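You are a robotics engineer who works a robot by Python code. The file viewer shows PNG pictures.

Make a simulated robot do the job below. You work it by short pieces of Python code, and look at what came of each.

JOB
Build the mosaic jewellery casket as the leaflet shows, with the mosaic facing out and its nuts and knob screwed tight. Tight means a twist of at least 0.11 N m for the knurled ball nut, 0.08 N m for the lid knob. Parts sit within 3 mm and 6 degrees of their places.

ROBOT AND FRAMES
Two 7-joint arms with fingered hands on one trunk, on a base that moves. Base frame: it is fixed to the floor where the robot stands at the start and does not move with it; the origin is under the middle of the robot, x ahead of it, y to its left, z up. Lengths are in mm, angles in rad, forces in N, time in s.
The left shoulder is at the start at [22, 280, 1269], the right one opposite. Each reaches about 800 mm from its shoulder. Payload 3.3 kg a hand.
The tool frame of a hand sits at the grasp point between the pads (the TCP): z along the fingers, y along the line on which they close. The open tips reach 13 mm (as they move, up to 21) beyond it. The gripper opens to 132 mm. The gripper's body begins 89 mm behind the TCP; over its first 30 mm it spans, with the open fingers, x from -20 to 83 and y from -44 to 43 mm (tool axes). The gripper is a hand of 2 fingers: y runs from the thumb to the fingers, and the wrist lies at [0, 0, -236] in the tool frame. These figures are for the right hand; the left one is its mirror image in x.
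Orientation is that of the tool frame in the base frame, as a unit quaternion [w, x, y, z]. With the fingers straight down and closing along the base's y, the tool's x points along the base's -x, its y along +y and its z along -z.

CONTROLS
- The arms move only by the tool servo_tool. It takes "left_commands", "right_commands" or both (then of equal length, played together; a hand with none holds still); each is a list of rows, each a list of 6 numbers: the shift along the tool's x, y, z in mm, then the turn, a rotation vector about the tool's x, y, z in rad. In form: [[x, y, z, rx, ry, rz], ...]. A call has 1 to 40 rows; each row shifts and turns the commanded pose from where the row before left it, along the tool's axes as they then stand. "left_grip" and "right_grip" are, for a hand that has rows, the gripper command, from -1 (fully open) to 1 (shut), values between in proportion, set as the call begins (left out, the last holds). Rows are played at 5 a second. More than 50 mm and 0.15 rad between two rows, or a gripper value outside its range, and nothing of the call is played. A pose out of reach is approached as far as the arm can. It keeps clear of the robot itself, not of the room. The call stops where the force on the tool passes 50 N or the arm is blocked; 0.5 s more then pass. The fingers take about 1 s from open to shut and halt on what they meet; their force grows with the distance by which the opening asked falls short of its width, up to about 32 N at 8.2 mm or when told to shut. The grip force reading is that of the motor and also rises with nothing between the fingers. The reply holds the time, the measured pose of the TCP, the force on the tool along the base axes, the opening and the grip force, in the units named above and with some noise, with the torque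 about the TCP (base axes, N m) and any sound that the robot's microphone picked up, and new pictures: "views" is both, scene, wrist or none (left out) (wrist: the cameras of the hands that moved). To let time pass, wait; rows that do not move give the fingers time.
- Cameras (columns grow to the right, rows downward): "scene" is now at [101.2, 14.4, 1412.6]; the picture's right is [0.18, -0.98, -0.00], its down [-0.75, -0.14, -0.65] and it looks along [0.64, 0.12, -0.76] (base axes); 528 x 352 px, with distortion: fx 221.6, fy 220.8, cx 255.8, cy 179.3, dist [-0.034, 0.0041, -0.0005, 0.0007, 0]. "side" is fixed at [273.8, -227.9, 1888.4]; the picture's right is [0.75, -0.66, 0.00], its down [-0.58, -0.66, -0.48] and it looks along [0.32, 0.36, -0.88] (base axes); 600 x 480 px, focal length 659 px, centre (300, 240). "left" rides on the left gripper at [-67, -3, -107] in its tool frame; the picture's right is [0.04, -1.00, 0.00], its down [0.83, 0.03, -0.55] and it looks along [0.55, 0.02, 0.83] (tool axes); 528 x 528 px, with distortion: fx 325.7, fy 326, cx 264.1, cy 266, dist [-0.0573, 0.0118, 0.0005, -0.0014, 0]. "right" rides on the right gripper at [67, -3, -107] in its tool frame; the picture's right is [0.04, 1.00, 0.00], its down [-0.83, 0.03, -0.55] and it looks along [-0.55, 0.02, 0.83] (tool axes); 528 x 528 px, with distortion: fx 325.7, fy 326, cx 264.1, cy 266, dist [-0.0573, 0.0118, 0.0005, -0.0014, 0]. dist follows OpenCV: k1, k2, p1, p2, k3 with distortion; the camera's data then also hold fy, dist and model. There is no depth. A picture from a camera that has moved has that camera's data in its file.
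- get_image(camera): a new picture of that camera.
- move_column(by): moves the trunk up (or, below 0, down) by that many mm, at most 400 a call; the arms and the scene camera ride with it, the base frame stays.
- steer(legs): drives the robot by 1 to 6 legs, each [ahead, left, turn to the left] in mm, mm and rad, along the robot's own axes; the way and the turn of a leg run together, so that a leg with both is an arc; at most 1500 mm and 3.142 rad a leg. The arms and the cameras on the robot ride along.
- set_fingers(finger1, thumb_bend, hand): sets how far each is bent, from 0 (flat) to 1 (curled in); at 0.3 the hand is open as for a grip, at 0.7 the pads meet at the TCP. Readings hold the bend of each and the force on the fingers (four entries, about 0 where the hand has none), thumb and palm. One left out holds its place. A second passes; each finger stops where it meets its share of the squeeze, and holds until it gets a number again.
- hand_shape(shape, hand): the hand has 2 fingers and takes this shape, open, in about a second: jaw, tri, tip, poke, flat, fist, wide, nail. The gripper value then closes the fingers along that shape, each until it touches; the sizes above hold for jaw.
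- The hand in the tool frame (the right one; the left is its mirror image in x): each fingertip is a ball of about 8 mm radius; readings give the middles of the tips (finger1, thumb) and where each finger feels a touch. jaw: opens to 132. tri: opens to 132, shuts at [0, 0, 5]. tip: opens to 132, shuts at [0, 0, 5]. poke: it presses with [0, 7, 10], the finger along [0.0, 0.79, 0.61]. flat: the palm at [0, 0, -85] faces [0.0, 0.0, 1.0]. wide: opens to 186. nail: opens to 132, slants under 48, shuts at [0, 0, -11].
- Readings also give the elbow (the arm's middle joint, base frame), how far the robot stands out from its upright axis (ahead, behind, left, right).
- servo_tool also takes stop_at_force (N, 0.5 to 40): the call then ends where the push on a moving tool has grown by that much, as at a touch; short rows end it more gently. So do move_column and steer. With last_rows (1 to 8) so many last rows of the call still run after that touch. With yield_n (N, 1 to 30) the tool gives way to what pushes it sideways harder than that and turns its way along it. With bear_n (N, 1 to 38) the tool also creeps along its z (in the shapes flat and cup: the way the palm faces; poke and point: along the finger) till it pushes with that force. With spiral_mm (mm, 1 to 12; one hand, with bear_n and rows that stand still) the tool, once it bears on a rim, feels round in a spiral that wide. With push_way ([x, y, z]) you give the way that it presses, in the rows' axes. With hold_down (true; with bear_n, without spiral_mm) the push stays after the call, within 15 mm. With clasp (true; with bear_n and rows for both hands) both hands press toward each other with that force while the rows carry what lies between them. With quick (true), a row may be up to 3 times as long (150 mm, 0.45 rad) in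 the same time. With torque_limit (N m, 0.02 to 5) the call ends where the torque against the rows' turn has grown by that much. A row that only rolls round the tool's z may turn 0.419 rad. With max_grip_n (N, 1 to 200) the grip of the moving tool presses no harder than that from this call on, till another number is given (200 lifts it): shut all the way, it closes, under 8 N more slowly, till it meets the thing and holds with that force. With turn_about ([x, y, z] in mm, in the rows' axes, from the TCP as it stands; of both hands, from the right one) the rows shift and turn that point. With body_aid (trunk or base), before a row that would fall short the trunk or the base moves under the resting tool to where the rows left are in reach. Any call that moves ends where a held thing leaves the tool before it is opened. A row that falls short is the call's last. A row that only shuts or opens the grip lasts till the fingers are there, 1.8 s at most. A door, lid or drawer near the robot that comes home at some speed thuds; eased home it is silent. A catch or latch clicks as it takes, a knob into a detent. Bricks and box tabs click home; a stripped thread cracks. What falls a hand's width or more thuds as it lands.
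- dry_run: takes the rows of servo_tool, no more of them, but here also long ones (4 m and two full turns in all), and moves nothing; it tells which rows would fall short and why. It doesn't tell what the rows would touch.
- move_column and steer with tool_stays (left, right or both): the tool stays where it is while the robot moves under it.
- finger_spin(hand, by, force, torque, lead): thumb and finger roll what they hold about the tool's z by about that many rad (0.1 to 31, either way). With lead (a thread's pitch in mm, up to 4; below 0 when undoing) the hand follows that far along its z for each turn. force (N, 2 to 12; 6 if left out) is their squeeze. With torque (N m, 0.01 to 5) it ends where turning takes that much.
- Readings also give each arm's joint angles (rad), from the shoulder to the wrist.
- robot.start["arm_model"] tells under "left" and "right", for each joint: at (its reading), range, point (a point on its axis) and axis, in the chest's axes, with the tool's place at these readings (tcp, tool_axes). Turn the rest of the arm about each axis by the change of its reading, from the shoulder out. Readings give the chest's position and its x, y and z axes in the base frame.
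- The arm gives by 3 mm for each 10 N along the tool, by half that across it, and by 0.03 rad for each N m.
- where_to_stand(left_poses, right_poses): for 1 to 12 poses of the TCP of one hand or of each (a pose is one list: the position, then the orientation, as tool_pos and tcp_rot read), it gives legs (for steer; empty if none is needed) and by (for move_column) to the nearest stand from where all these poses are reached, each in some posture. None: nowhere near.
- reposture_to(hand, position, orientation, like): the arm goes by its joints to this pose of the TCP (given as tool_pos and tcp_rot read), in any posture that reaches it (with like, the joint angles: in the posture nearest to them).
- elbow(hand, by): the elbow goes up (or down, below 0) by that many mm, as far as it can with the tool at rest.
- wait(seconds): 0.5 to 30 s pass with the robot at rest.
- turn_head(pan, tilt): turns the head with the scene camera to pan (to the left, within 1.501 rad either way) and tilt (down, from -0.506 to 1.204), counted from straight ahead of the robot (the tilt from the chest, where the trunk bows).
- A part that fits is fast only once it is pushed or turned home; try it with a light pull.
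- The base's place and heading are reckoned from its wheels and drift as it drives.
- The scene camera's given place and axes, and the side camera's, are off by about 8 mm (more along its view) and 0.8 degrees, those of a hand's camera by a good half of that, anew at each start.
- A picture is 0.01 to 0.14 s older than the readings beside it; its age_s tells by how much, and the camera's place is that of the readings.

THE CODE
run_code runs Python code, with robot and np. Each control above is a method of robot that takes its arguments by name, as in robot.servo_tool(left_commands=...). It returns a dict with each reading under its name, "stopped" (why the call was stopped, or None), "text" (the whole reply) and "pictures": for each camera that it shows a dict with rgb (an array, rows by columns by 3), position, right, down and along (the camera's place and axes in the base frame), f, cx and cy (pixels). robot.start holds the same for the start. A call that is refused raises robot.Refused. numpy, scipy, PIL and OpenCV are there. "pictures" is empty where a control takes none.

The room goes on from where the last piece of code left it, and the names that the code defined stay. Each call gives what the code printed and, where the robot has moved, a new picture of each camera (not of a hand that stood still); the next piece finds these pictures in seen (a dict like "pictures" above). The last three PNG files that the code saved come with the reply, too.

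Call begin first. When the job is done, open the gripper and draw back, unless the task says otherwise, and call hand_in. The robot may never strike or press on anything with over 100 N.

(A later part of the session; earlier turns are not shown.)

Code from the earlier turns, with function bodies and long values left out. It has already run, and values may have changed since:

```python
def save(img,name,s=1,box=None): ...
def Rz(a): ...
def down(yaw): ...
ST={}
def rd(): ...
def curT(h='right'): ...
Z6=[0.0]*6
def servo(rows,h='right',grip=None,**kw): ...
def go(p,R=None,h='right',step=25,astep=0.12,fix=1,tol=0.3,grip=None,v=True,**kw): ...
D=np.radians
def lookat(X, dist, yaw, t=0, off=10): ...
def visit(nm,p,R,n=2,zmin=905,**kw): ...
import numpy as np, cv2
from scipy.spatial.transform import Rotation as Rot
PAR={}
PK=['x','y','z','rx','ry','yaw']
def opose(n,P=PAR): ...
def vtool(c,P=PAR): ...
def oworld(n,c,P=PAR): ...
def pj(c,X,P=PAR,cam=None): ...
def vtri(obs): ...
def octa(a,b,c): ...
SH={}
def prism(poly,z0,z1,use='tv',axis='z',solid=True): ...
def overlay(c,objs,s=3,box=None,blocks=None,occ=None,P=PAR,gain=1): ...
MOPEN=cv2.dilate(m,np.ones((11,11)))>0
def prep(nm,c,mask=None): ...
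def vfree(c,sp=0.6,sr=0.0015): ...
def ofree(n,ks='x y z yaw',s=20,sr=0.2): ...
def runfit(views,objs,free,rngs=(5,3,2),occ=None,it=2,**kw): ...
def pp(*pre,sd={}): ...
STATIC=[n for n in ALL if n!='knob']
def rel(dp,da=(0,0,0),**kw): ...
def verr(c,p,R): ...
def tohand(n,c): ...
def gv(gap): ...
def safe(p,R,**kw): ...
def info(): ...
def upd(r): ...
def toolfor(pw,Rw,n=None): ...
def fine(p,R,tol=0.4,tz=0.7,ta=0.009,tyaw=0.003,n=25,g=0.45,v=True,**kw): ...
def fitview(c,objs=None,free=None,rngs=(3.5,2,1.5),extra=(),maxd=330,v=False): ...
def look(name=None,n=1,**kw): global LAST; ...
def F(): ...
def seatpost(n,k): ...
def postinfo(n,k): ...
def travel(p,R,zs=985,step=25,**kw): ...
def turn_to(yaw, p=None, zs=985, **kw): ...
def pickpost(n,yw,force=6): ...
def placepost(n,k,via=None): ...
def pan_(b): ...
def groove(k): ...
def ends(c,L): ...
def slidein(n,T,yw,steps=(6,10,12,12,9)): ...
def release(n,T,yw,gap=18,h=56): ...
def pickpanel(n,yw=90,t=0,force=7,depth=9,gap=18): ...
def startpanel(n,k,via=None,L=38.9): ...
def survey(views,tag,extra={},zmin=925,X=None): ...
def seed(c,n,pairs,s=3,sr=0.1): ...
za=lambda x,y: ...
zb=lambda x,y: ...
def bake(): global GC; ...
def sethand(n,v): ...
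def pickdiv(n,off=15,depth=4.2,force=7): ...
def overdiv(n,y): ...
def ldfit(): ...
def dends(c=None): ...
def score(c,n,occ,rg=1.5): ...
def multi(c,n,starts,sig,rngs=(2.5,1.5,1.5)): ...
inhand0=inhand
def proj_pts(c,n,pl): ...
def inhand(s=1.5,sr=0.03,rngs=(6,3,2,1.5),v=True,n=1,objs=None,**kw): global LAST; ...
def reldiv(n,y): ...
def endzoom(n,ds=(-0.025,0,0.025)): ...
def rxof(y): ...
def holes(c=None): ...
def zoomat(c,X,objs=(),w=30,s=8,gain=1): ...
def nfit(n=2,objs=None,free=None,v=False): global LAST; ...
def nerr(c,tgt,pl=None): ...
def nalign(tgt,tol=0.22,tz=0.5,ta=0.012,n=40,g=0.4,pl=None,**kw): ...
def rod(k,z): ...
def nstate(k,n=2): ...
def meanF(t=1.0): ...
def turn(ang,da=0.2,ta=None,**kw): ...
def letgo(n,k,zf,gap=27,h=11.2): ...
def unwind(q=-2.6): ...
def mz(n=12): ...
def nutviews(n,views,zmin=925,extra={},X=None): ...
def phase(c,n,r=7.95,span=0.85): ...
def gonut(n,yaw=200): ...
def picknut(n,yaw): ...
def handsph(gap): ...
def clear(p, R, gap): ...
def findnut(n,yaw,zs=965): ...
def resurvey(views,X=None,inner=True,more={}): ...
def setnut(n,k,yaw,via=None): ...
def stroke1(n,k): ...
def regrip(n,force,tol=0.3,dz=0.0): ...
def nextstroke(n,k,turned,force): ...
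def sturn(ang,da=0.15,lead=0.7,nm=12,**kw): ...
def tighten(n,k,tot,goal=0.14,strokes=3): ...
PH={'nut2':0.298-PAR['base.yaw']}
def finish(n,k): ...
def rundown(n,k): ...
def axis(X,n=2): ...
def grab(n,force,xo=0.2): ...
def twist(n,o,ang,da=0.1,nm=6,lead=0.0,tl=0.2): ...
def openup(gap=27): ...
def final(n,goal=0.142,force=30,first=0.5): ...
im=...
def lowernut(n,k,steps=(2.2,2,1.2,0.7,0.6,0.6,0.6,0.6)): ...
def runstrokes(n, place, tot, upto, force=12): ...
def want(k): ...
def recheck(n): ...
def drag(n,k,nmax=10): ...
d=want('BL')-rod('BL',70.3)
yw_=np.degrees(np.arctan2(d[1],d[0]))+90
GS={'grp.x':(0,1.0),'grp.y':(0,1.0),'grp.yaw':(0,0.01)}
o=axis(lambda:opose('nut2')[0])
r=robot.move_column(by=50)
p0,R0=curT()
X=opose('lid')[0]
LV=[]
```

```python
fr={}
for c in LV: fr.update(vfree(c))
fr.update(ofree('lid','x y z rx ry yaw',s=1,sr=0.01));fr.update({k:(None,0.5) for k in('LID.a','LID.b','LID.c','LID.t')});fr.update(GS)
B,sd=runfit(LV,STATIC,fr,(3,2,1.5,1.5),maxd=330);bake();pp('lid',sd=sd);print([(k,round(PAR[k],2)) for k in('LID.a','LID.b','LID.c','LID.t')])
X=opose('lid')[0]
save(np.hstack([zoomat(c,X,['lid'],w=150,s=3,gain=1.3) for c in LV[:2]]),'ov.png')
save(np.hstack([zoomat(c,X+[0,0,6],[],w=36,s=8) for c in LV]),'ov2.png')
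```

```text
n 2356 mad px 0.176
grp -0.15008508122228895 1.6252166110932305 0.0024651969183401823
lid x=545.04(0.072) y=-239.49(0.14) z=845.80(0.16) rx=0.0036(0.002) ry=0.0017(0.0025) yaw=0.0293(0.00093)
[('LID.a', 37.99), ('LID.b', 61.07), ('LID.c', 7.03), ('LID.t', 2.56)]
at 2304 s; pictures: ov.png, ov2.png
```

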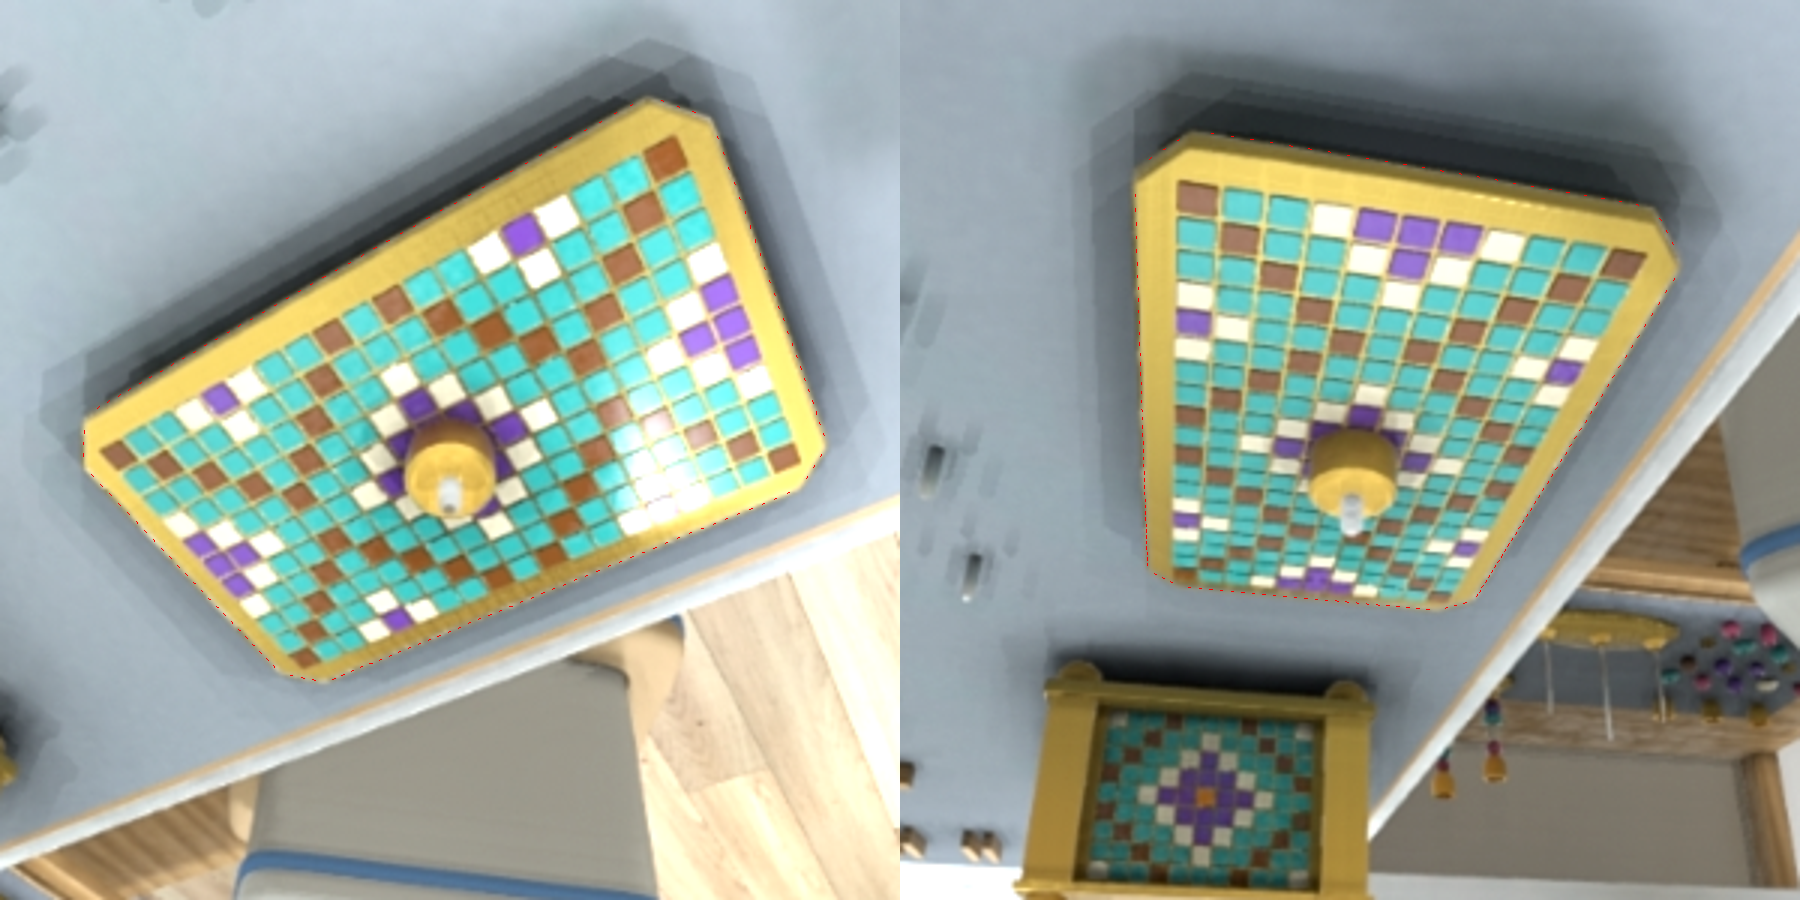

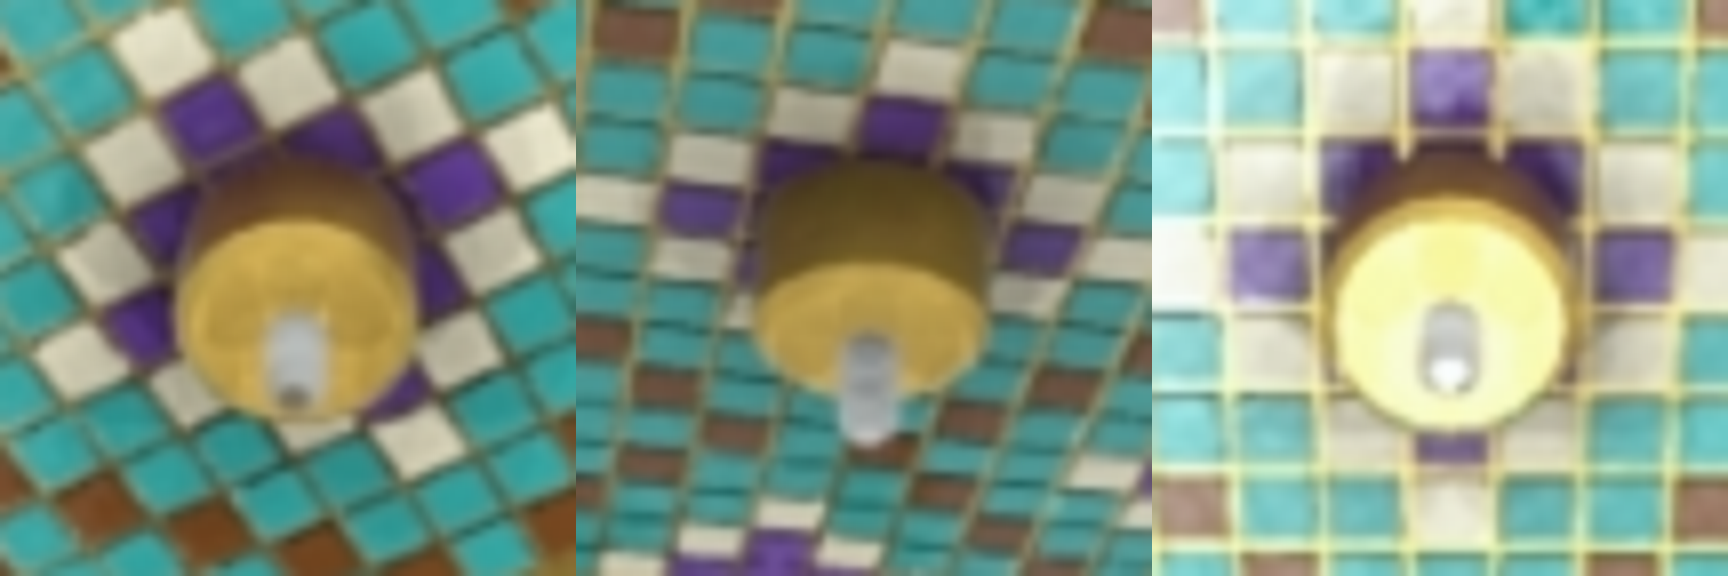

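```python
X=opose('lid')[0]
def px(c,i,x,y): 
    uv=pj(c,np.array([X+[0,0,6]]))[0];return (int(uv[0])-36+(x-576*i)/8-0.5,int(uv[1])-36+y/8-0.5)
top,res=vtri([(LV[0],px(LV[0],0,296,320)),(LV[1],px(LV[1],1,871,329)),(LV[2],px(LV[2],2,1450,321))]);print(top-X,res)
tip,res=vtri([(LV[0],px(LV[0],0,293,396)),(LV[1],px(LV[1],1,867,436)),(LV[2],px(LV[2],2,1448,378))]);print(tip-X,res)
PAR['LID.h']=float((top-X)[2]);PAR['LID.r']=7.8;PAR['LID.s']=float((tip-X)[2])
SH['lid']=lambda P:[prism(octa(P['LID.a'],P['LID.b'],P['LID.c']),-P['LID.t'],0,'s'),('circ',(0,0,P['LID.h']),P['LID.r']),('cyl',0,0,1.0,P['LID.h']-0.3,P['LID.r']),('cyl',0,0,P['LID.h']+0.5,P['LID.s']-1.2,1.95)]
fr.update({'LID.h':(None,1),'LID.r':(None,1)})
B,sd=runfit(LV,STATIC,fr,(3,2,1.5,1.5),maxd=330);bake();pp('lid',sd=sd);print([(k,round(PAR[k],2)) for k in('LID.a','LID.b','LID.c','LID.t','LID.h','LID.r','LID.s')])
save(np.hstack([zoomat(c,X+[0,0,6],['lid'],w=36,s=8) for c in LV]),'ov2.png')
```

```text
[0.07 0.2  8.63] [0.14, 0.04, 0.1]
[ 0.1   0.22 16.99] [0.05, 0.07, 0.07]
n 2469 mad px 0.18
grp -0.010809136604750481 0.08501729762005156 0.00011381182369501775
lid x=545.05(0.07) y=-239.42(0.14) z=845.79(0.16) rx=0.0033(0.0018) ry=0.0024(0.0022) yaw=0.0293(0.00092)
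[('LID.a', 37.99), ('LID.b', 61.1), ('LID.c', 7.03), ('LID.t', 2.59), ('LID.h', 9.04), ('LID.r', 7.95), ('LID.s', 16.99)]
at 2304 s; pictures: ov2.png
```

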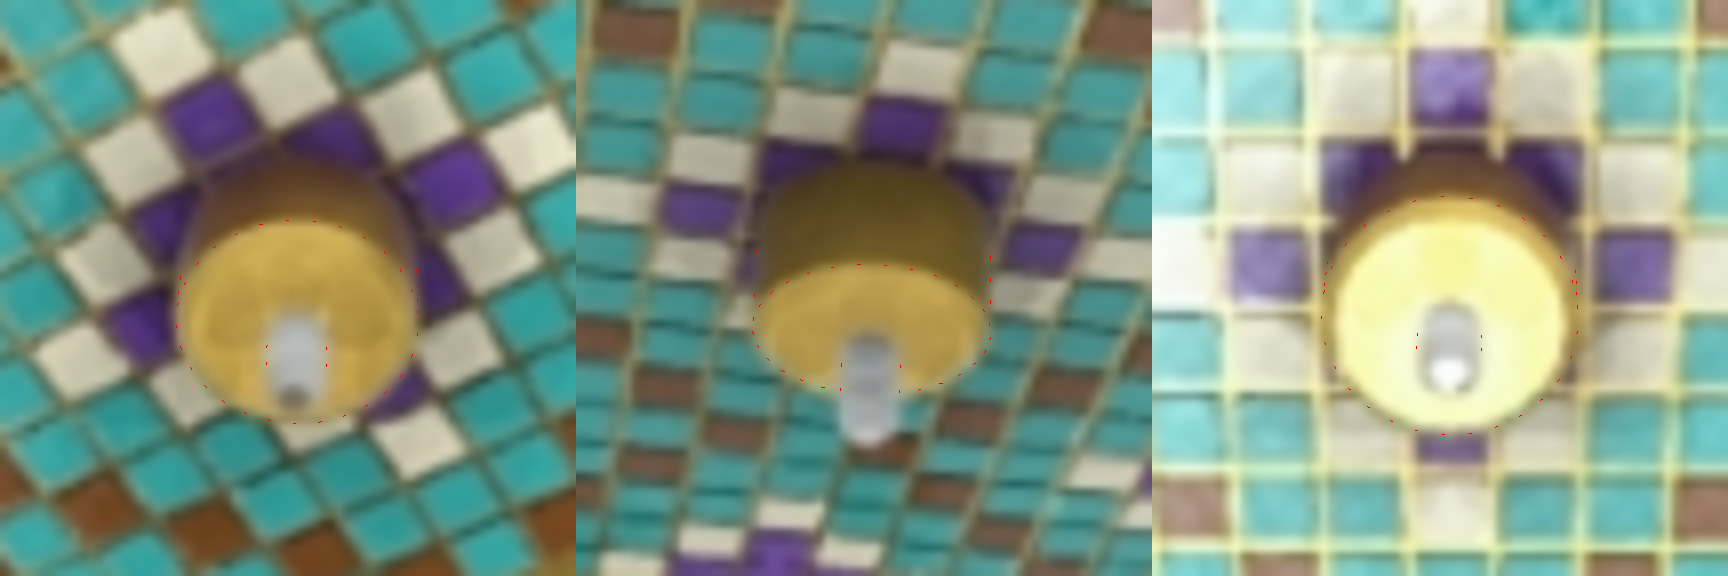

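```python
R=Rz(PAR['lid.yaw'])@down(D(90));p=opose('lid')[0]
safe(p+[0,0,50],R,step=8,astep=0.08,grip=gv(23));go(p+[0,0,28],R,fix=0,v=False,step=6,stop_at_force=3)
c=look(n=3,v=True,rngs=(4,3,2,1.5))
pT=p+[0,0,10.2]-R@[0.2,0.1,5]
e,a=verr(c,pT,R);r=rel(e,a,step=3,stop_at_force=3)
c=fine(pT,R,tol=0.25,tz=0.6,tyaw=0.006,n=40,rngs=(4,3,2,1.5))
f0=meanF();print(f0)
for i in range(8):
    e,a=verr(LAST,pT,R);e=e*0.4;e[2]=-0.8;rel(e,step=0.4);f=meanF(0.6);c=look(n=2,rngs=(3,2,1.5));tp,tR=vtool(c);o=tR.T@(p-tp)
    print('lid top in tool',o.round(2),(f-f0).round(1),ST['right_finger forces'],ST['right_fingertips'])
    if f[2]-f0[2]>2.2: break
save(overlay(LAST,['lid'],s=2),'ov.png')
```

```text
{'base': (49, 0.37), 'lid': (147, 0.18), 'mat': (135, 0.08), 'post3': (127, 0.24), 'post4': (102, 0.18), 'sp2': (49, 0.94), 'ld': (6, 0.47), 'sd1': (56, 0.33), 'frm': (93, 0.38), 'nut4': (11, 0.34), 'nut3': (24, 0.31)} corr [-0.18  1.26  0.18 -0.28 -0.07 -0.2 ]
STOPPED: stopped in row 5 (right hand): the force on the tool changed by as much as was asked; the commanded pose now lies on the row's line, as far along as the tool got
fine [0.59, 0.57, 0.56, 0.48, 0.68, 0.78, 0.77, 0.73, 0.6, 0.11] [-0.1   0.03  0.24] [-1.9  5.5 -4.2]
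[-0.07  0.95  3.23]
lid top in tool [-0.61  0.15 15.35] [-0.4  0.   1.7] [5.5, 0.0, 0.0, 0.0, 0.0, 0.1] [[-0.2, 18.6, 5.3], [-0.1, -20.6, 5.0]]
lid top in tool [-0.95  0.34 13.58] [-0.5 -0.1  3.1] [4.9, 0.1, 0.1, 0.1, 0.8, 0.0] [[0.1, 20.0, 4.9], [0.3, -20.0, 5.0]]
at 2316 s; pictures: scene, right, side, ov.png
```

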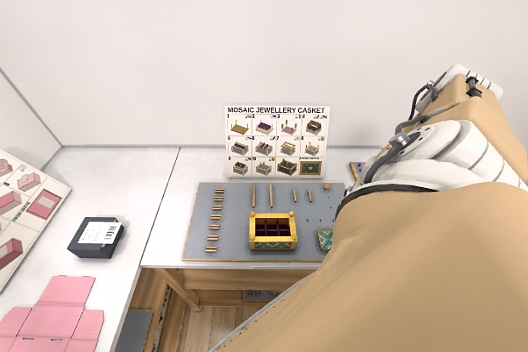

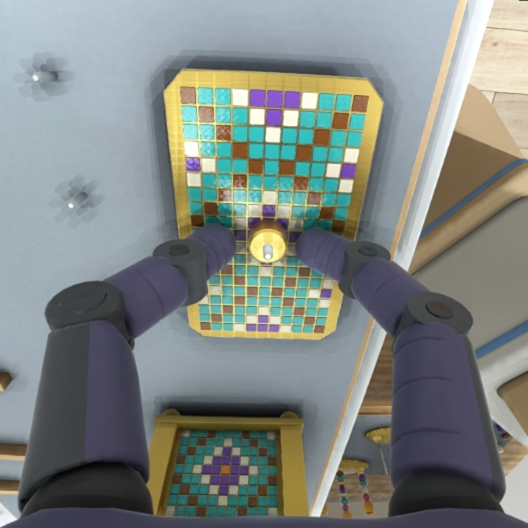

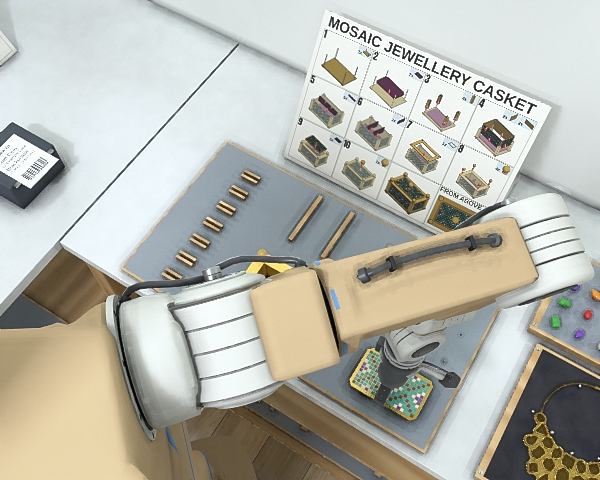

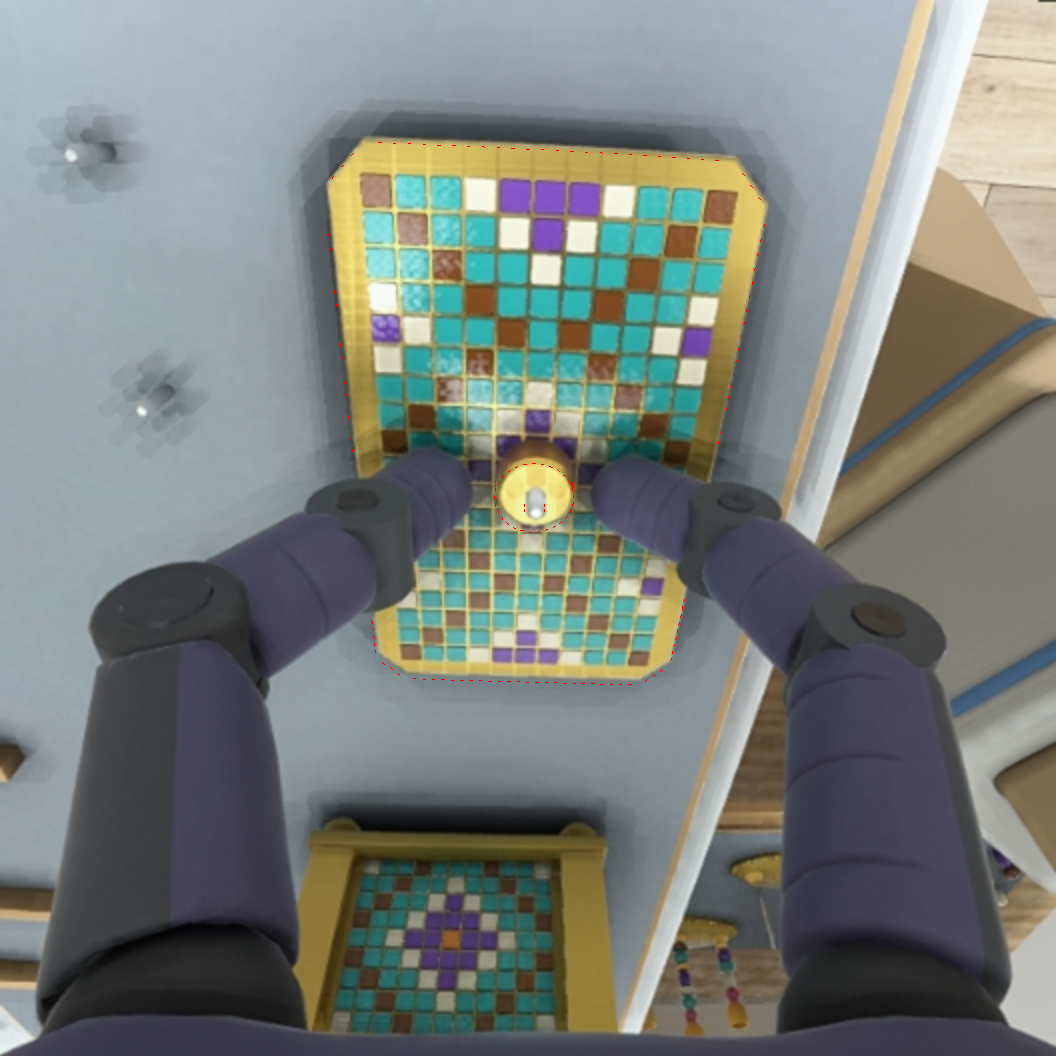

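```python
rd();info()
L0=[PAR['lid.'+k] for k in PK]
c=look(n=4,v=True,rngs=(6,5,4,3,2,1.5),objs=[o for o in STATIC if o!='lid'])
c=fitview(c,rngs=(6,4,3,2,1.5),free=ofree('lid','x y z rx ry yaw',s=1,sr=0.02),v=True);pp('lid',sd=c['sd']);print(np.round(L0,3))
tp,tR=vtool(c);print(tR.T@(opose('lid')[0]-tp),Rot.from_matrix(tR@R.T).as_rotvec())
save(overlay(c,STATIC,s=2),'ov.png')
```

```text
t 2316.0 pos [ 545.03 -241.28  860.2 ] F [0.87 0.48 5.7 ] gap 24.0 gf 0.0 tips [[0.1, 20.0, 4.9], [0.3, -20.0, 5.0]] ff [6.0, 0.0, 0.1, 0.0, 0.5, 0.0] q [ 0.51  1.54 -1.83  1.87 -0.25 -0.32 -0.62] [('right_touch', [[-0.1, 19.2, 13.7], [0.8, -22.6, 14.1]])]
{'base': (49, 0.96), 'mat': (145, 0.07), 'post3': (125, 0.23), 'post4': (86, 0.14), 'sp2': (59, 0.43)} corr [ 0.47  1.29  0.61  0.48 -0.85 -0.73]
{'base': (49, 0.87), 'lid': (148, 0.16), 'mat': (144, 0.06), 'post3': (125, 0.23), 'post4': (86, 0.18), 'sp2': (58, 0.49)} corr [ 0.46  1.31  0.65  0.56 -1.09 -0.73]
lid x=544.98(0.11) y=-239.79(0.17) z=845.62(0.23) rx=0.0027(0.0021) ry=0.0004(0.0035) yaw=0.0313(0.0014)
[ 545.05 -239.42  845.79    0.      0.      0.03]
[-0.16  0.69 14.87] [ 0. -0.  0.]
at 2316 s; pictures: scene, side, ov.png
```

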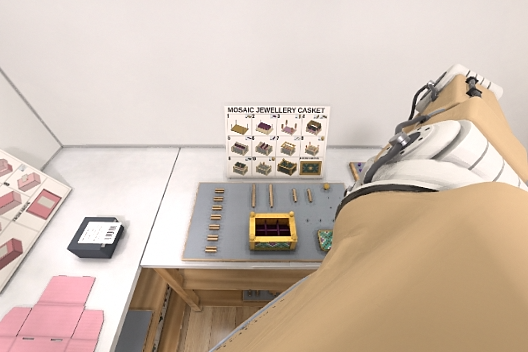

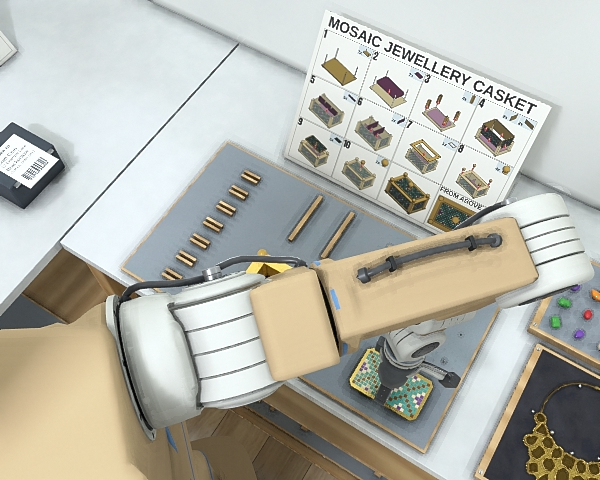

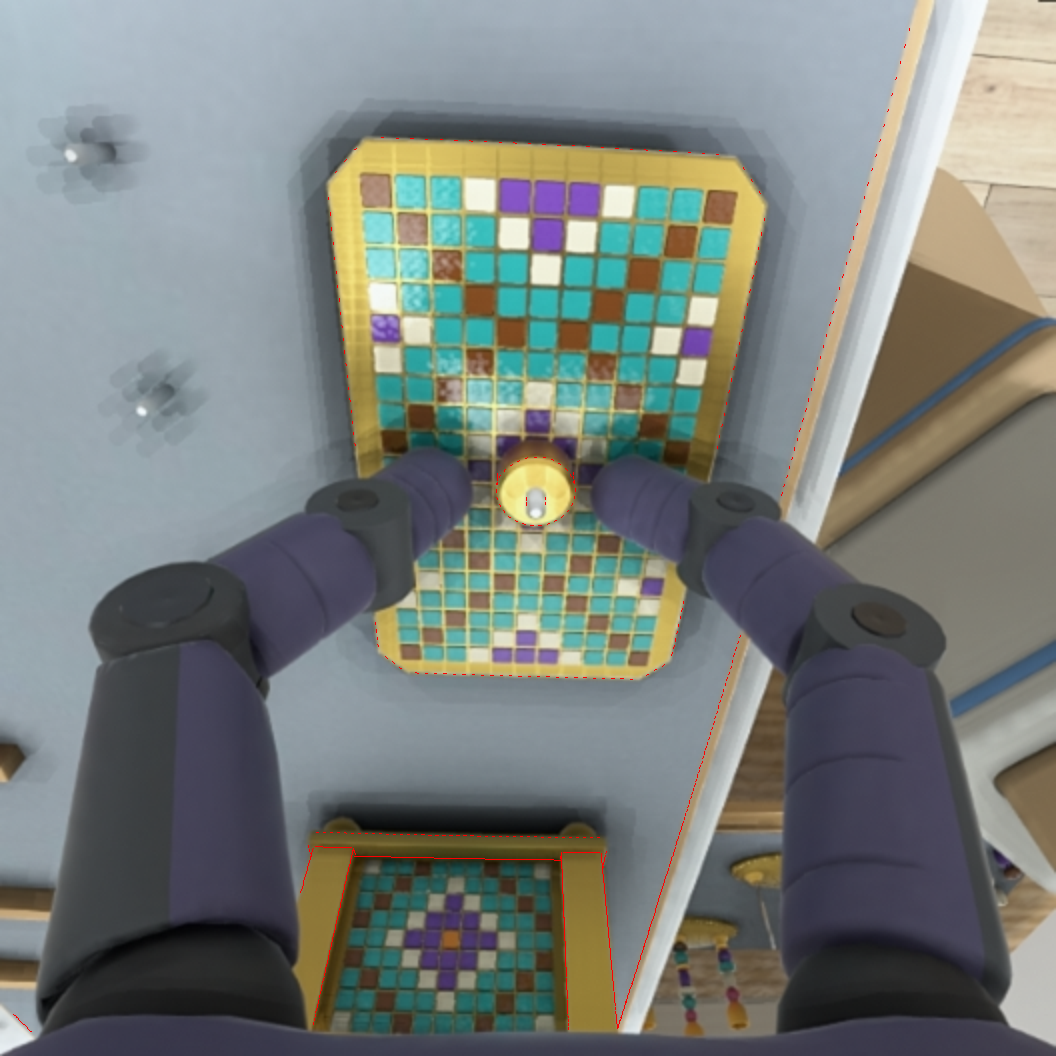

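```python
rel([0,0,40],step=6)
r=robot.hand_shape(shape='nail',hand='right');upd(r);info()
ims=[]
for g in (60,40,27,16):
    servo([Z6]*4,grip=gv(g));print(g,ST['right_finger_gap'],ST['right_fingertips'],ST['right_bend'])
    c=look(n=3,rngs=(5,4,3,2,1.5));ims.append(overlay(c,[],s=3,box=(120,170,420,360),gain=1.2))
save(np.vstack([np.hstack(ims[:2]),np.hstack(ims[2:])]),'ov.png')
```

```text
t 2318.6 pos [ 546.57 -240.27  897.3 ] F [-0.66 -0.12 -0.3 ] gap 122.5 gf 0.1 tips [[-0.1, 73.2, 5.9], [-0.1, -71.8, 4.6]] ff [0.1, 0.1, 0.1, 0.0, 0.0, 0.1] q [ 0.54  1.67 -1.78  2.   -0.34 -0.33 -0.62] []
60 60.8 [[-0.4, 31.2, -2.2], [-0.2, -35.3, -1.7]] [0.58, 0.41]
40 39.7 [[0.0, 28.0, -11.4], [0.2, -27.9, -11.0]] [0.62, 0.46]
27 25.2 [[0.1, 20.7, -11.0], [0.0, -21.6, -10.6]] [0.67, 0.51]
16 15.5 [[-0.2, 16.5, -11.4], [0.0, -17.1, -11.2]] [0.71, 0.55]
at 2326 s; pictures: scene, right, side, ov.png
```

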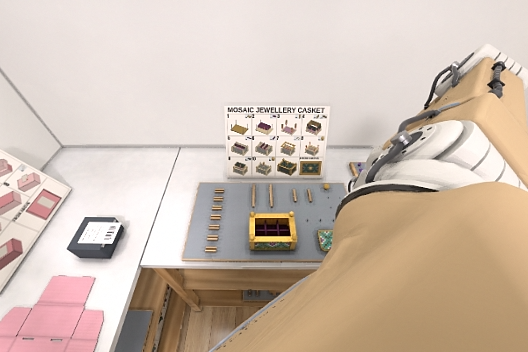

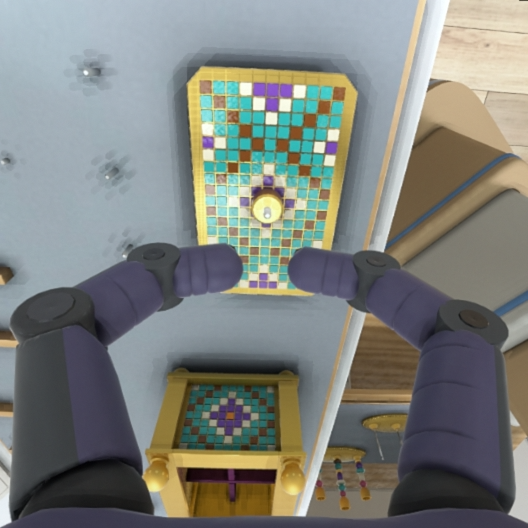

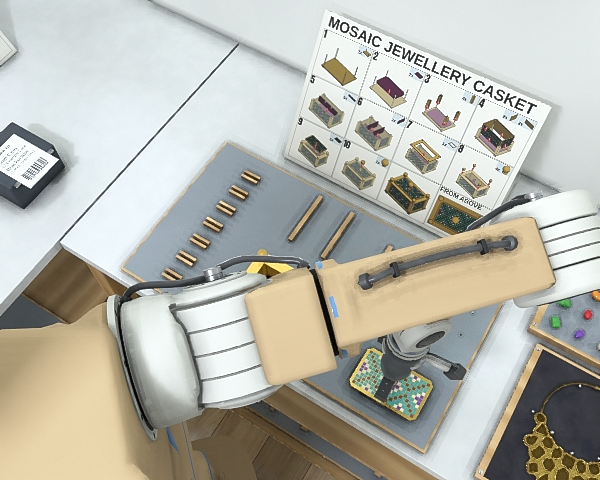

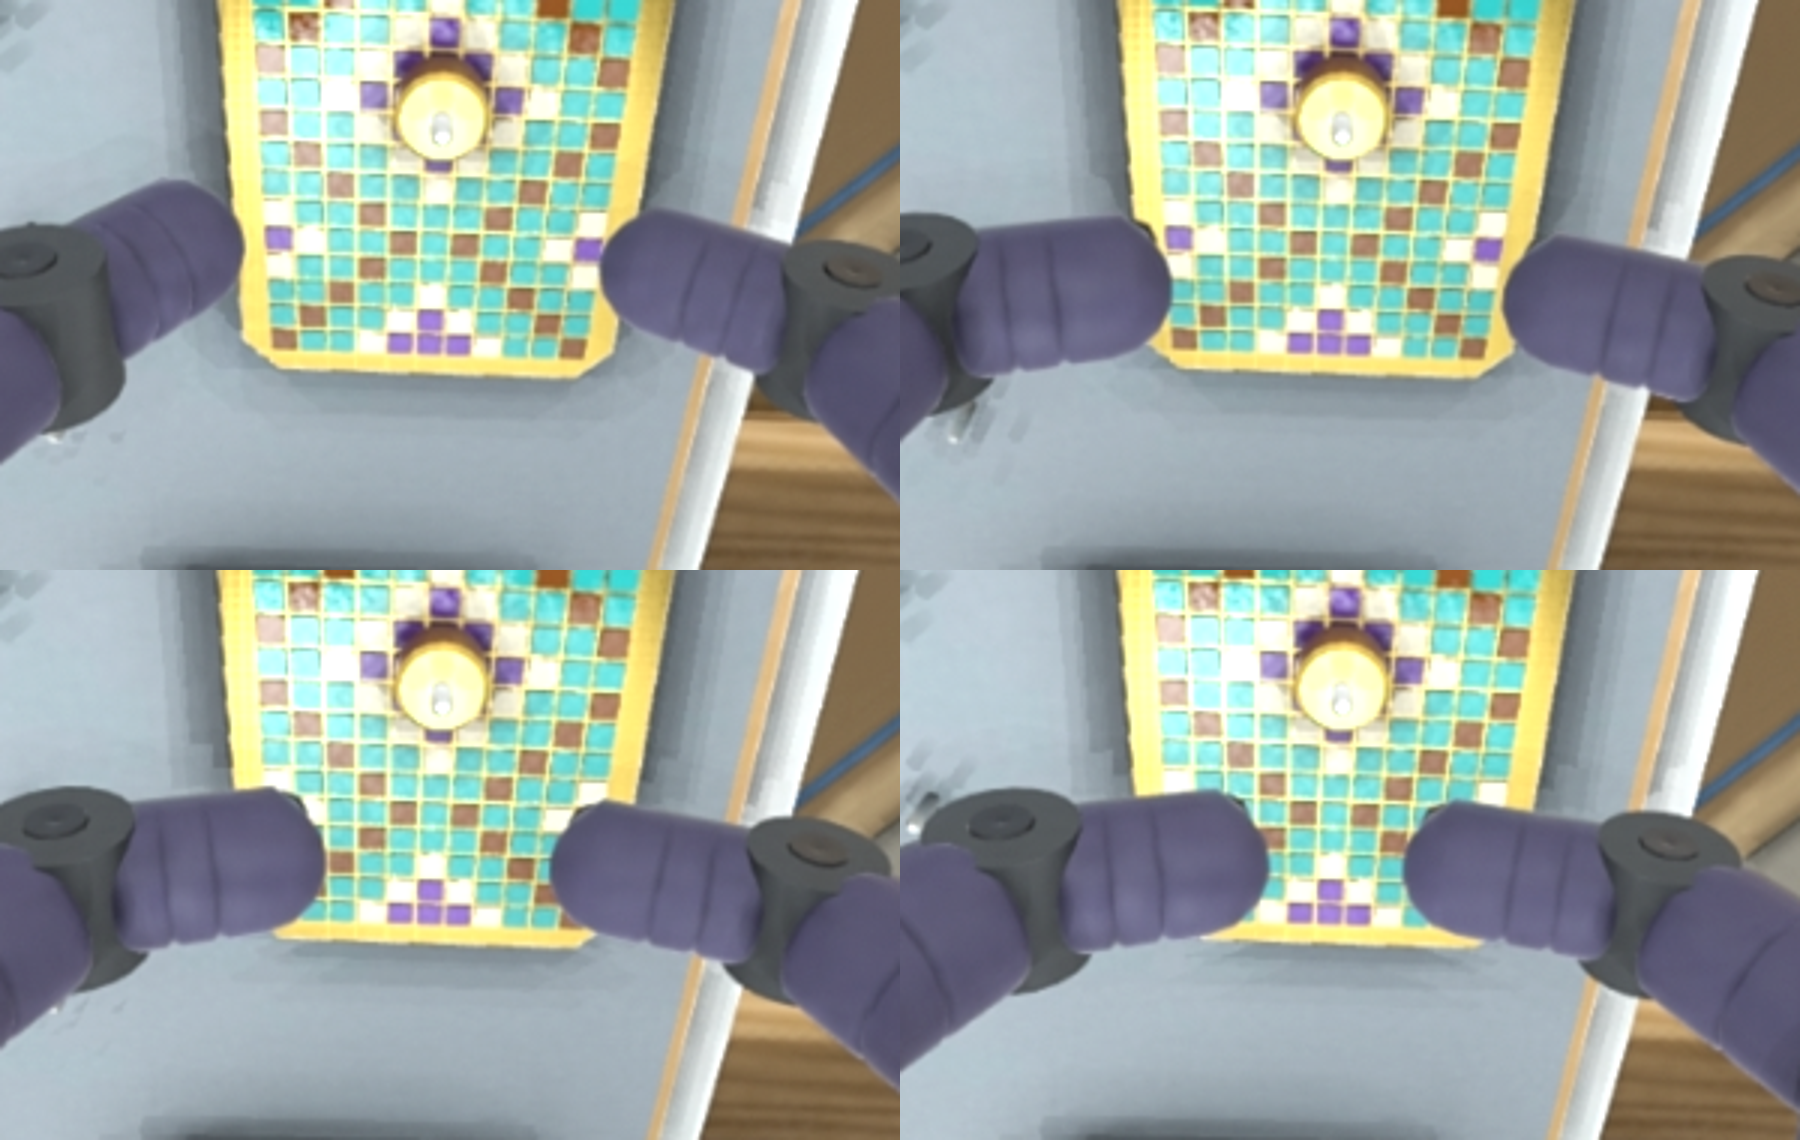

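```python
servo([Z6]*4,grip=gv(26));print(ST['right_fingertips'])
p=opose('lid')[0];R=Rz(PAR['lid.yaw'])@down(D(90))
RG=(6,5,4,3,2,1.5)
c=look(n=2,rngs=RG);pT=p+[0,0,3.0]-R@[0.0,0.0,0]
e,a=verr(c,pT,R);r=rel(e,a,step=4,stop_at_force=3)
def lidoff(n=2):
    c=look(n=n,rngs=RG);c=fitview(c,rngs=(2.5,1.5),free=ofree('lid','x y yaw',s=0.3,sr=0.003));tp,tR=vtool(c);return tR.T@(opose('lid')[0]-tp)
f0=meanF();print(f0)
for i in range(30):
    o=lidoff();tR=vtool(LAST)[1];a=Rot.from_matrix(R@tR.T).as_rotvec()
    if abs(o[0])<0.2 and abs(o[1])<0.4 and abs(a[1])<0.006 and abs(a[0])<0.006: break
    rel(tR@[o[0]*0.45,o[1]*0.45,(o[2]-3)*0.4],np.where(np.abs(a)>0.005,a*0.6,0))
print(i,o)
for i in range(10):
    tR=vtool(LAST)[1];rel(tR@[o[0]*0.4,o[1]*0.4,0.9],step=0.45);f=meanF(0.6);o=lidoff()
    print('lid top in tool',o.round(2),(f-f0).round(1),ST['right_finger forces'],ST['right_fingertips'],ST.get('right_touch'))
    if f[2]-f0[2]>2.2: break
save(overlay(LAST,['lid'],s=3,box=(120,120,420,380)),'ov.png')
```

```text
[[0.8, 21.5, -10.8], [0.1, -22.1, -12.0]]
[-0.07  0.18  0.  ]
11 [-0.19 -0.21  3.24]
lid top in tool [0.09 0.16 2.72] [-0.1 -0.2  0. ] [0.0, 0.1, 0.0, 0.1, 0.0, 0.1] [[0.8, 21.5, -10.8], [0.1, -22.1, -12.0]] None
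lid top in tool [0.49 0.62 1.73] [-0.1 -0.2  0.1] [0.1, 0.0, 0.1, 0.0, 0.0, 0.0] [[0.8, 21.5, -10.8], [0.1, -22.1, -12.0]] None
lid top in tool [0.01 0.37 0.84] [ 0.1  0.2 -0. ] [0.0, 0.1, 0.0, 0.0, 0.0, 0.0] [[0.8, 21.5, -10.8], [0.1, -22.1, -12.0]] None
lid top in tool [-0.39  0.28 -0.65] [-0.2 -0.6  0. ] [0.1, 0.0, 0.0, 0.1, 0.0, 0.1] [[0.8, 21.5, -10.8], [0.1, -22.1, -12.0]] None
lid top in tool [-0.4   0.35 -0.63] [-0.   0.2 -0.2] [0.0, 0.1, 0.0, 0.0, 0.0, 0.0] [[0.8, 21.5, -10.8], [0.1, -22.1, -12.0]] None
lid top in tool [ 0.87  0.09 -2.45] [ 0.2 -0.5  0.7] [0.1, 0.0, 0.0, 0.0, 0.4, 0.0] [[0.8, 21.5, -10.8], [0.1, -22.1, -12.0]] [None, [-0.3, -22.1, -3.5]]
lid top in tool [ 0.8   0.69 -2.45] [0.3 0.7 3. ] [0.3, 0.0, 0.0, 0.0, 2.9, 0.1] [[0.8, 21.5, -10.8], [-0.4, -21.0, -10.9]] [None, [0.4, -21.2, -2.9]]
at 2346 s; pictures: scene, right, side, ov.png
```

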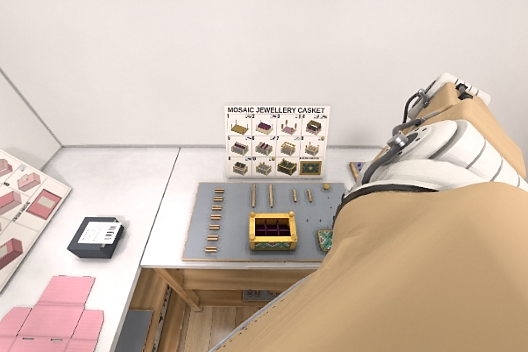

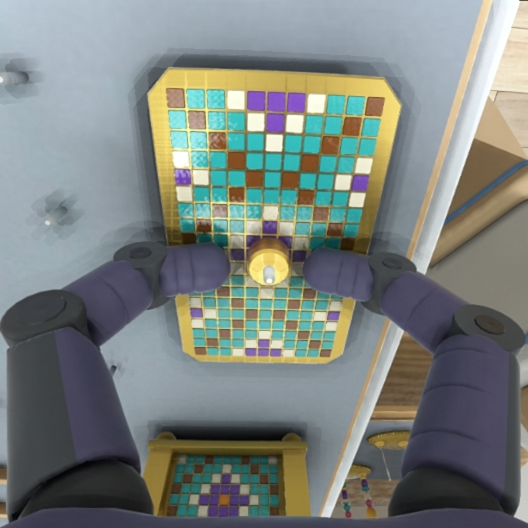

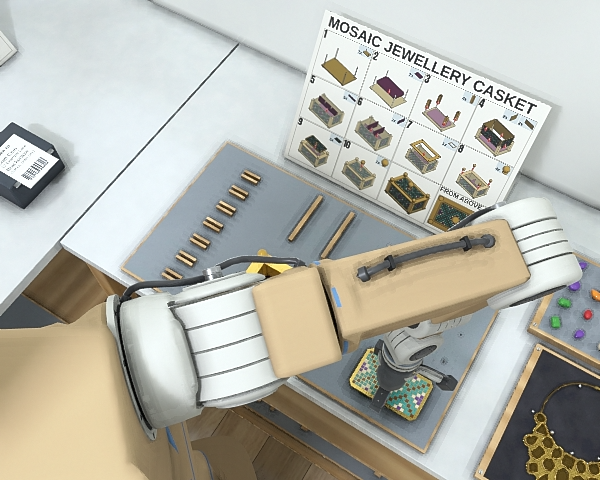

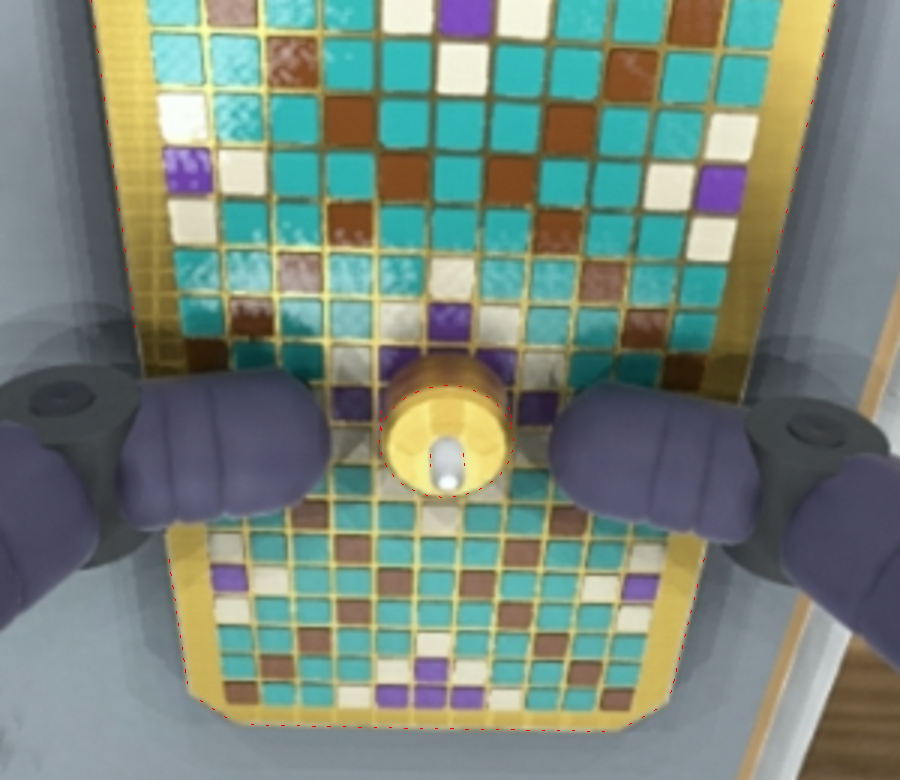

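```python
for i in range(12):
    tR=vtool(LAST)[1]
    if abs(o[0])<0.25 and abs(o[1])<0.6: break
    rel(tR@[o[0]*0.5,o[1]*0.4,-0.25 if F()[2]>3 else 0],step=0.45);meanF(0.5);o=lidoff()
print(i,o,F())
r=servo([Z6]*6,grip=1,max_grip_n=16,bear_n=4);info();o=lidoff(3);print(o)
tohand('lid',LAST);pp('lid')
def lidfit(n=2,s=0.5,sr=0.02,v=False,objs=None): 
    c=inhand0(s=s,sr=sr,rngs=(4,3,2,1.5),v=False,n=n,objs=objs,vr=RG)
    if v: pp('lid');print('  world',oworld('lid',c)[0],c['hres'],'F',F().round(1),ST['right_finger_gap'],ST['right_finger forces'],ST['right_fingertips'],ST.get('right_touch'))
    return c
for dz in(2,2,2):
    rel([0,0,dz],step=1);meanF(1);lidfit(v=True)
for i in range(2): meanF(6);lidfit(n=3,v=True)
save(overlay(LAST,['lid'],s=3,box=(120,120,420,380)),'ov.png')
```

```text
2 [ 0.21 -0.11 -2.12] [0.26 0.74 2.27]
t 2350.9 pos [ 544.74 -240.47  842.  ] F [-0.44 -0.08  4.9 ] gap 12.1 gf 15.9 tips [[0.3, 12.6, -11.9], [-0.5, -14.6, -13.3]] ff [15.1, 0.0, 0.1, 0.0, 14.5, 0.0] q [ 0.47  1.48 -1.82  1.8  -0.23 -0.3  -0.61] [('right_touch', [[0.5, 7.8, -7.7], [0.3, -9.5, -11.4]])]
[-0.27 -1.1  -3.52]
lid x=0.27 y=-1.10 z=3.52 rx=-0.0033 ry=-0.0029 yaw=-1.5688
lid x=0.29 y=-1.26 z=3.02 rx=-0.0086 ry=-0.0030 yaw=-1.5697
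  world [ 545.91 -239.8   846.04] [0.11750829374990657] F [-0.2  0.3  0. ] 11.5 [12.8, 0.0, 0.1, 0.1, 12.8, 0.0] [[-0.3, 11.6, -11.5], [-0.7, -14.7, -11.8]] [[-0.4, 7.7, -8.5], [-0.2, -8.5, -11.3]]
lid x=0.28 y=-1.32 z=2.93 rx=-0.0127 ry=0.0039 yaw=-1.5687
  world [ 546.37 -239.52  847.44] [0.13402801219431934] F [ 0.1  0.1 -0.7] 11.4 [12.4, 0.0, 0.1, 0.0, 12.6, 0.0] [[-0.3, 11.6, -11.5], [-0.7, -14.7, -11.8]] [[-0.3, 6.9, -9.4], [0.4, -9.2, -10.9]]
lid x=0.28 y=-1.34 z=2.91 rx=-0.0116 ry=0.0039 yaw=-1.5685
  world [ 546.55 -240.03  849.8 ] [0.14879386844786596] F [-0.   0.  -1.4] 11.4 [12.3, 0.0, 0.1, 0.0, 12.6, 0.0] [[-0.3, 11.6, -11.5], [-0.7, -14.7, -11.8]] [[0.1, 6.7, -10.6], [0.5, -8.5, -10.6]]
lid x=0.28 y=-1.33 z=2.96 rx=-0.0115 ry=0.0040 yaw=-1.5686
  world [ 546.53 -239.93  849.83] [0.12273133837808112] F [ 0.   0.  -1.6] 11.5 [12.6, 0.1, 0.0, 0.0, 13.0, 0.1] [[-0.3, 11.6, -11.5], [-0.7, -14.7, -11.8]] [[-0.2, 6.8, -8.7], [0.4, -8.6, -10.9]]
lid x=0.28 y=-1.33 z=2.96 rx=-0.0116 ry=0.0041 yaw=-1.5686
  world [ 546.51 -239.9   849.8 ] [0.11836530054720958] F [ 0.1  0.1 -1.5] 11.5 [12.6, 0.1, 0.0, 0.0, 12.9, 0.0] [[-0.3, 11.6, -11.5], [-0.7, -14.7, -11.8]] [[-0.3, 6.9, -9.1], [-0.4, -8.3, -10.8]]
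at 2368 s; pictures: scene, right, side, ov.png
```

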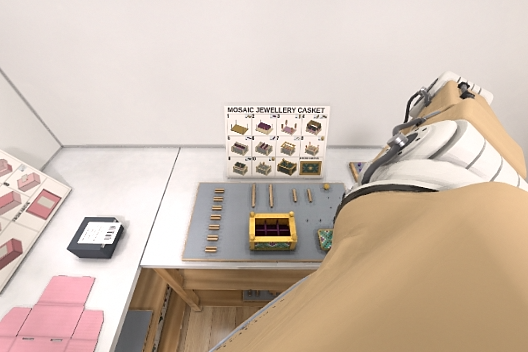

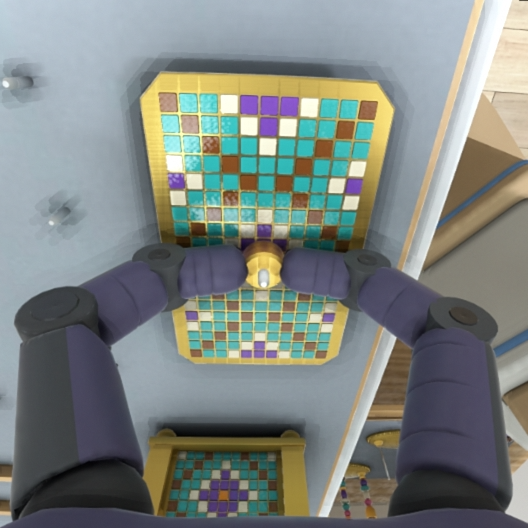

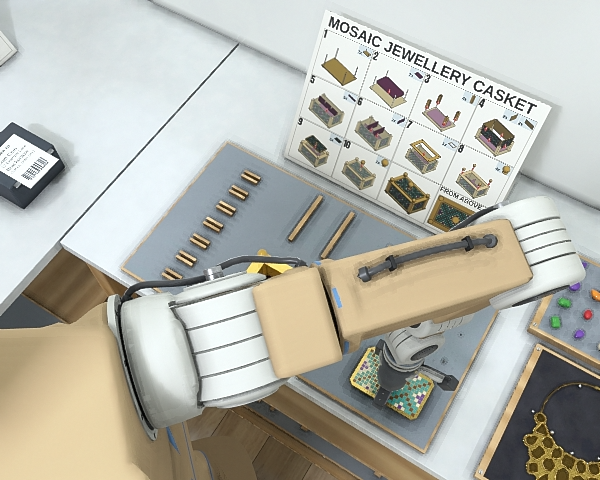

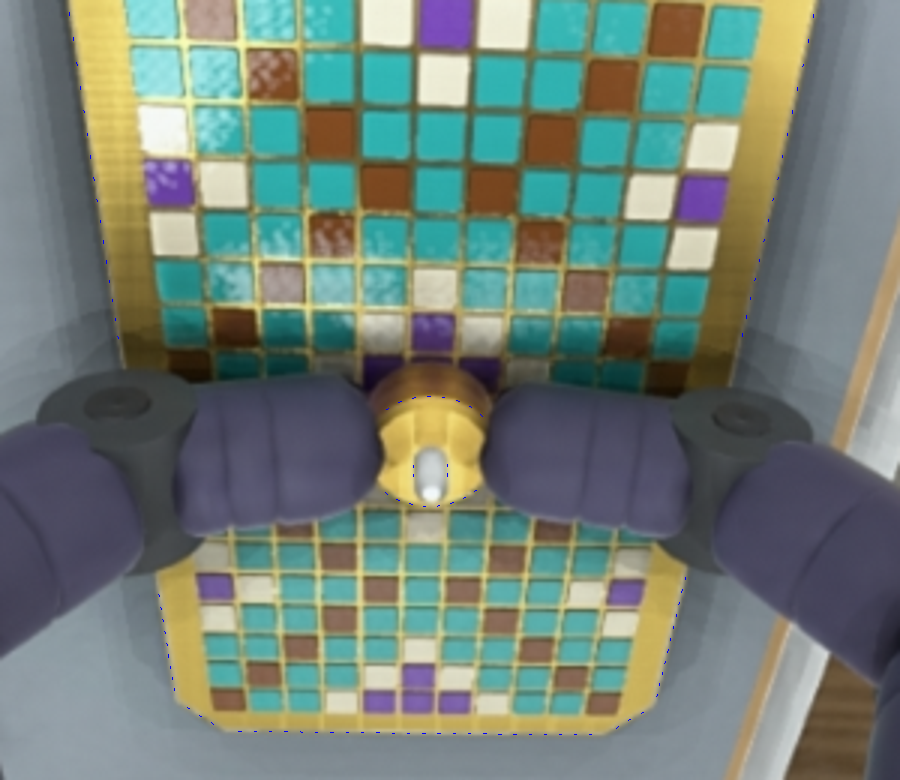

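```python
rel([0,0,18],step=3);meanF(2);c=lidfit(v=True)
assert abs(PAR['lid.z']-2.96)<0.5
p0,R0=curT();go([p0[0],p0[1],948],R0,fix=0,v=False,step=8);c=lidfit(v=True)
assert abs(PAR['lid.z']-2.96)<0.6
def infrm(pl): 
    p,R=opose('frm');return p+Rz(PAR['frm.yaw'])@np.array(pl,float),Rz(PAR['frm.yaw'])
pT,R=toolfor(*infrm([0,0,48]));print(pT)
safe([pT[0],-140,pT[2]],R,step=8);c=lidfit(v=True);im=overlay(c,['lid'],s=1.5)
safe(pT,R,step=8);c=lidfit(n=3,v=True)
save(np.hstack([im,overlay(c,STATIC+['lid'],s=1.5)]),'ov.png')
```

```text
lid x=0.32 y=-1.36 z=2.37 rx=0.0026 ry=0.0015 yaw=-1.5663
  world [ 546.39 -239.3   866.74] [0.17748971580709397] F [ 0.3  0.1 -1.3] 11.0 [11.8, 0.0, 0.0, 0.0, 12.7, 0.1] [[-0.3, 11.6, -11.5], [-0.7, -14.7, -11.8]] [[0.0, 7.2, -9.3], [-0.1, -9.0, -11.5]]
Traceback (most recent call last):
  File "code166", line 2, in <module>
    assert abs(PAR['lid.z']-2.96)<0.5
           ^^^^^^^^^^^^^^^^^^^^^^^^^^
AssertionError
at 2372 s; pictures: scene, right, side
```

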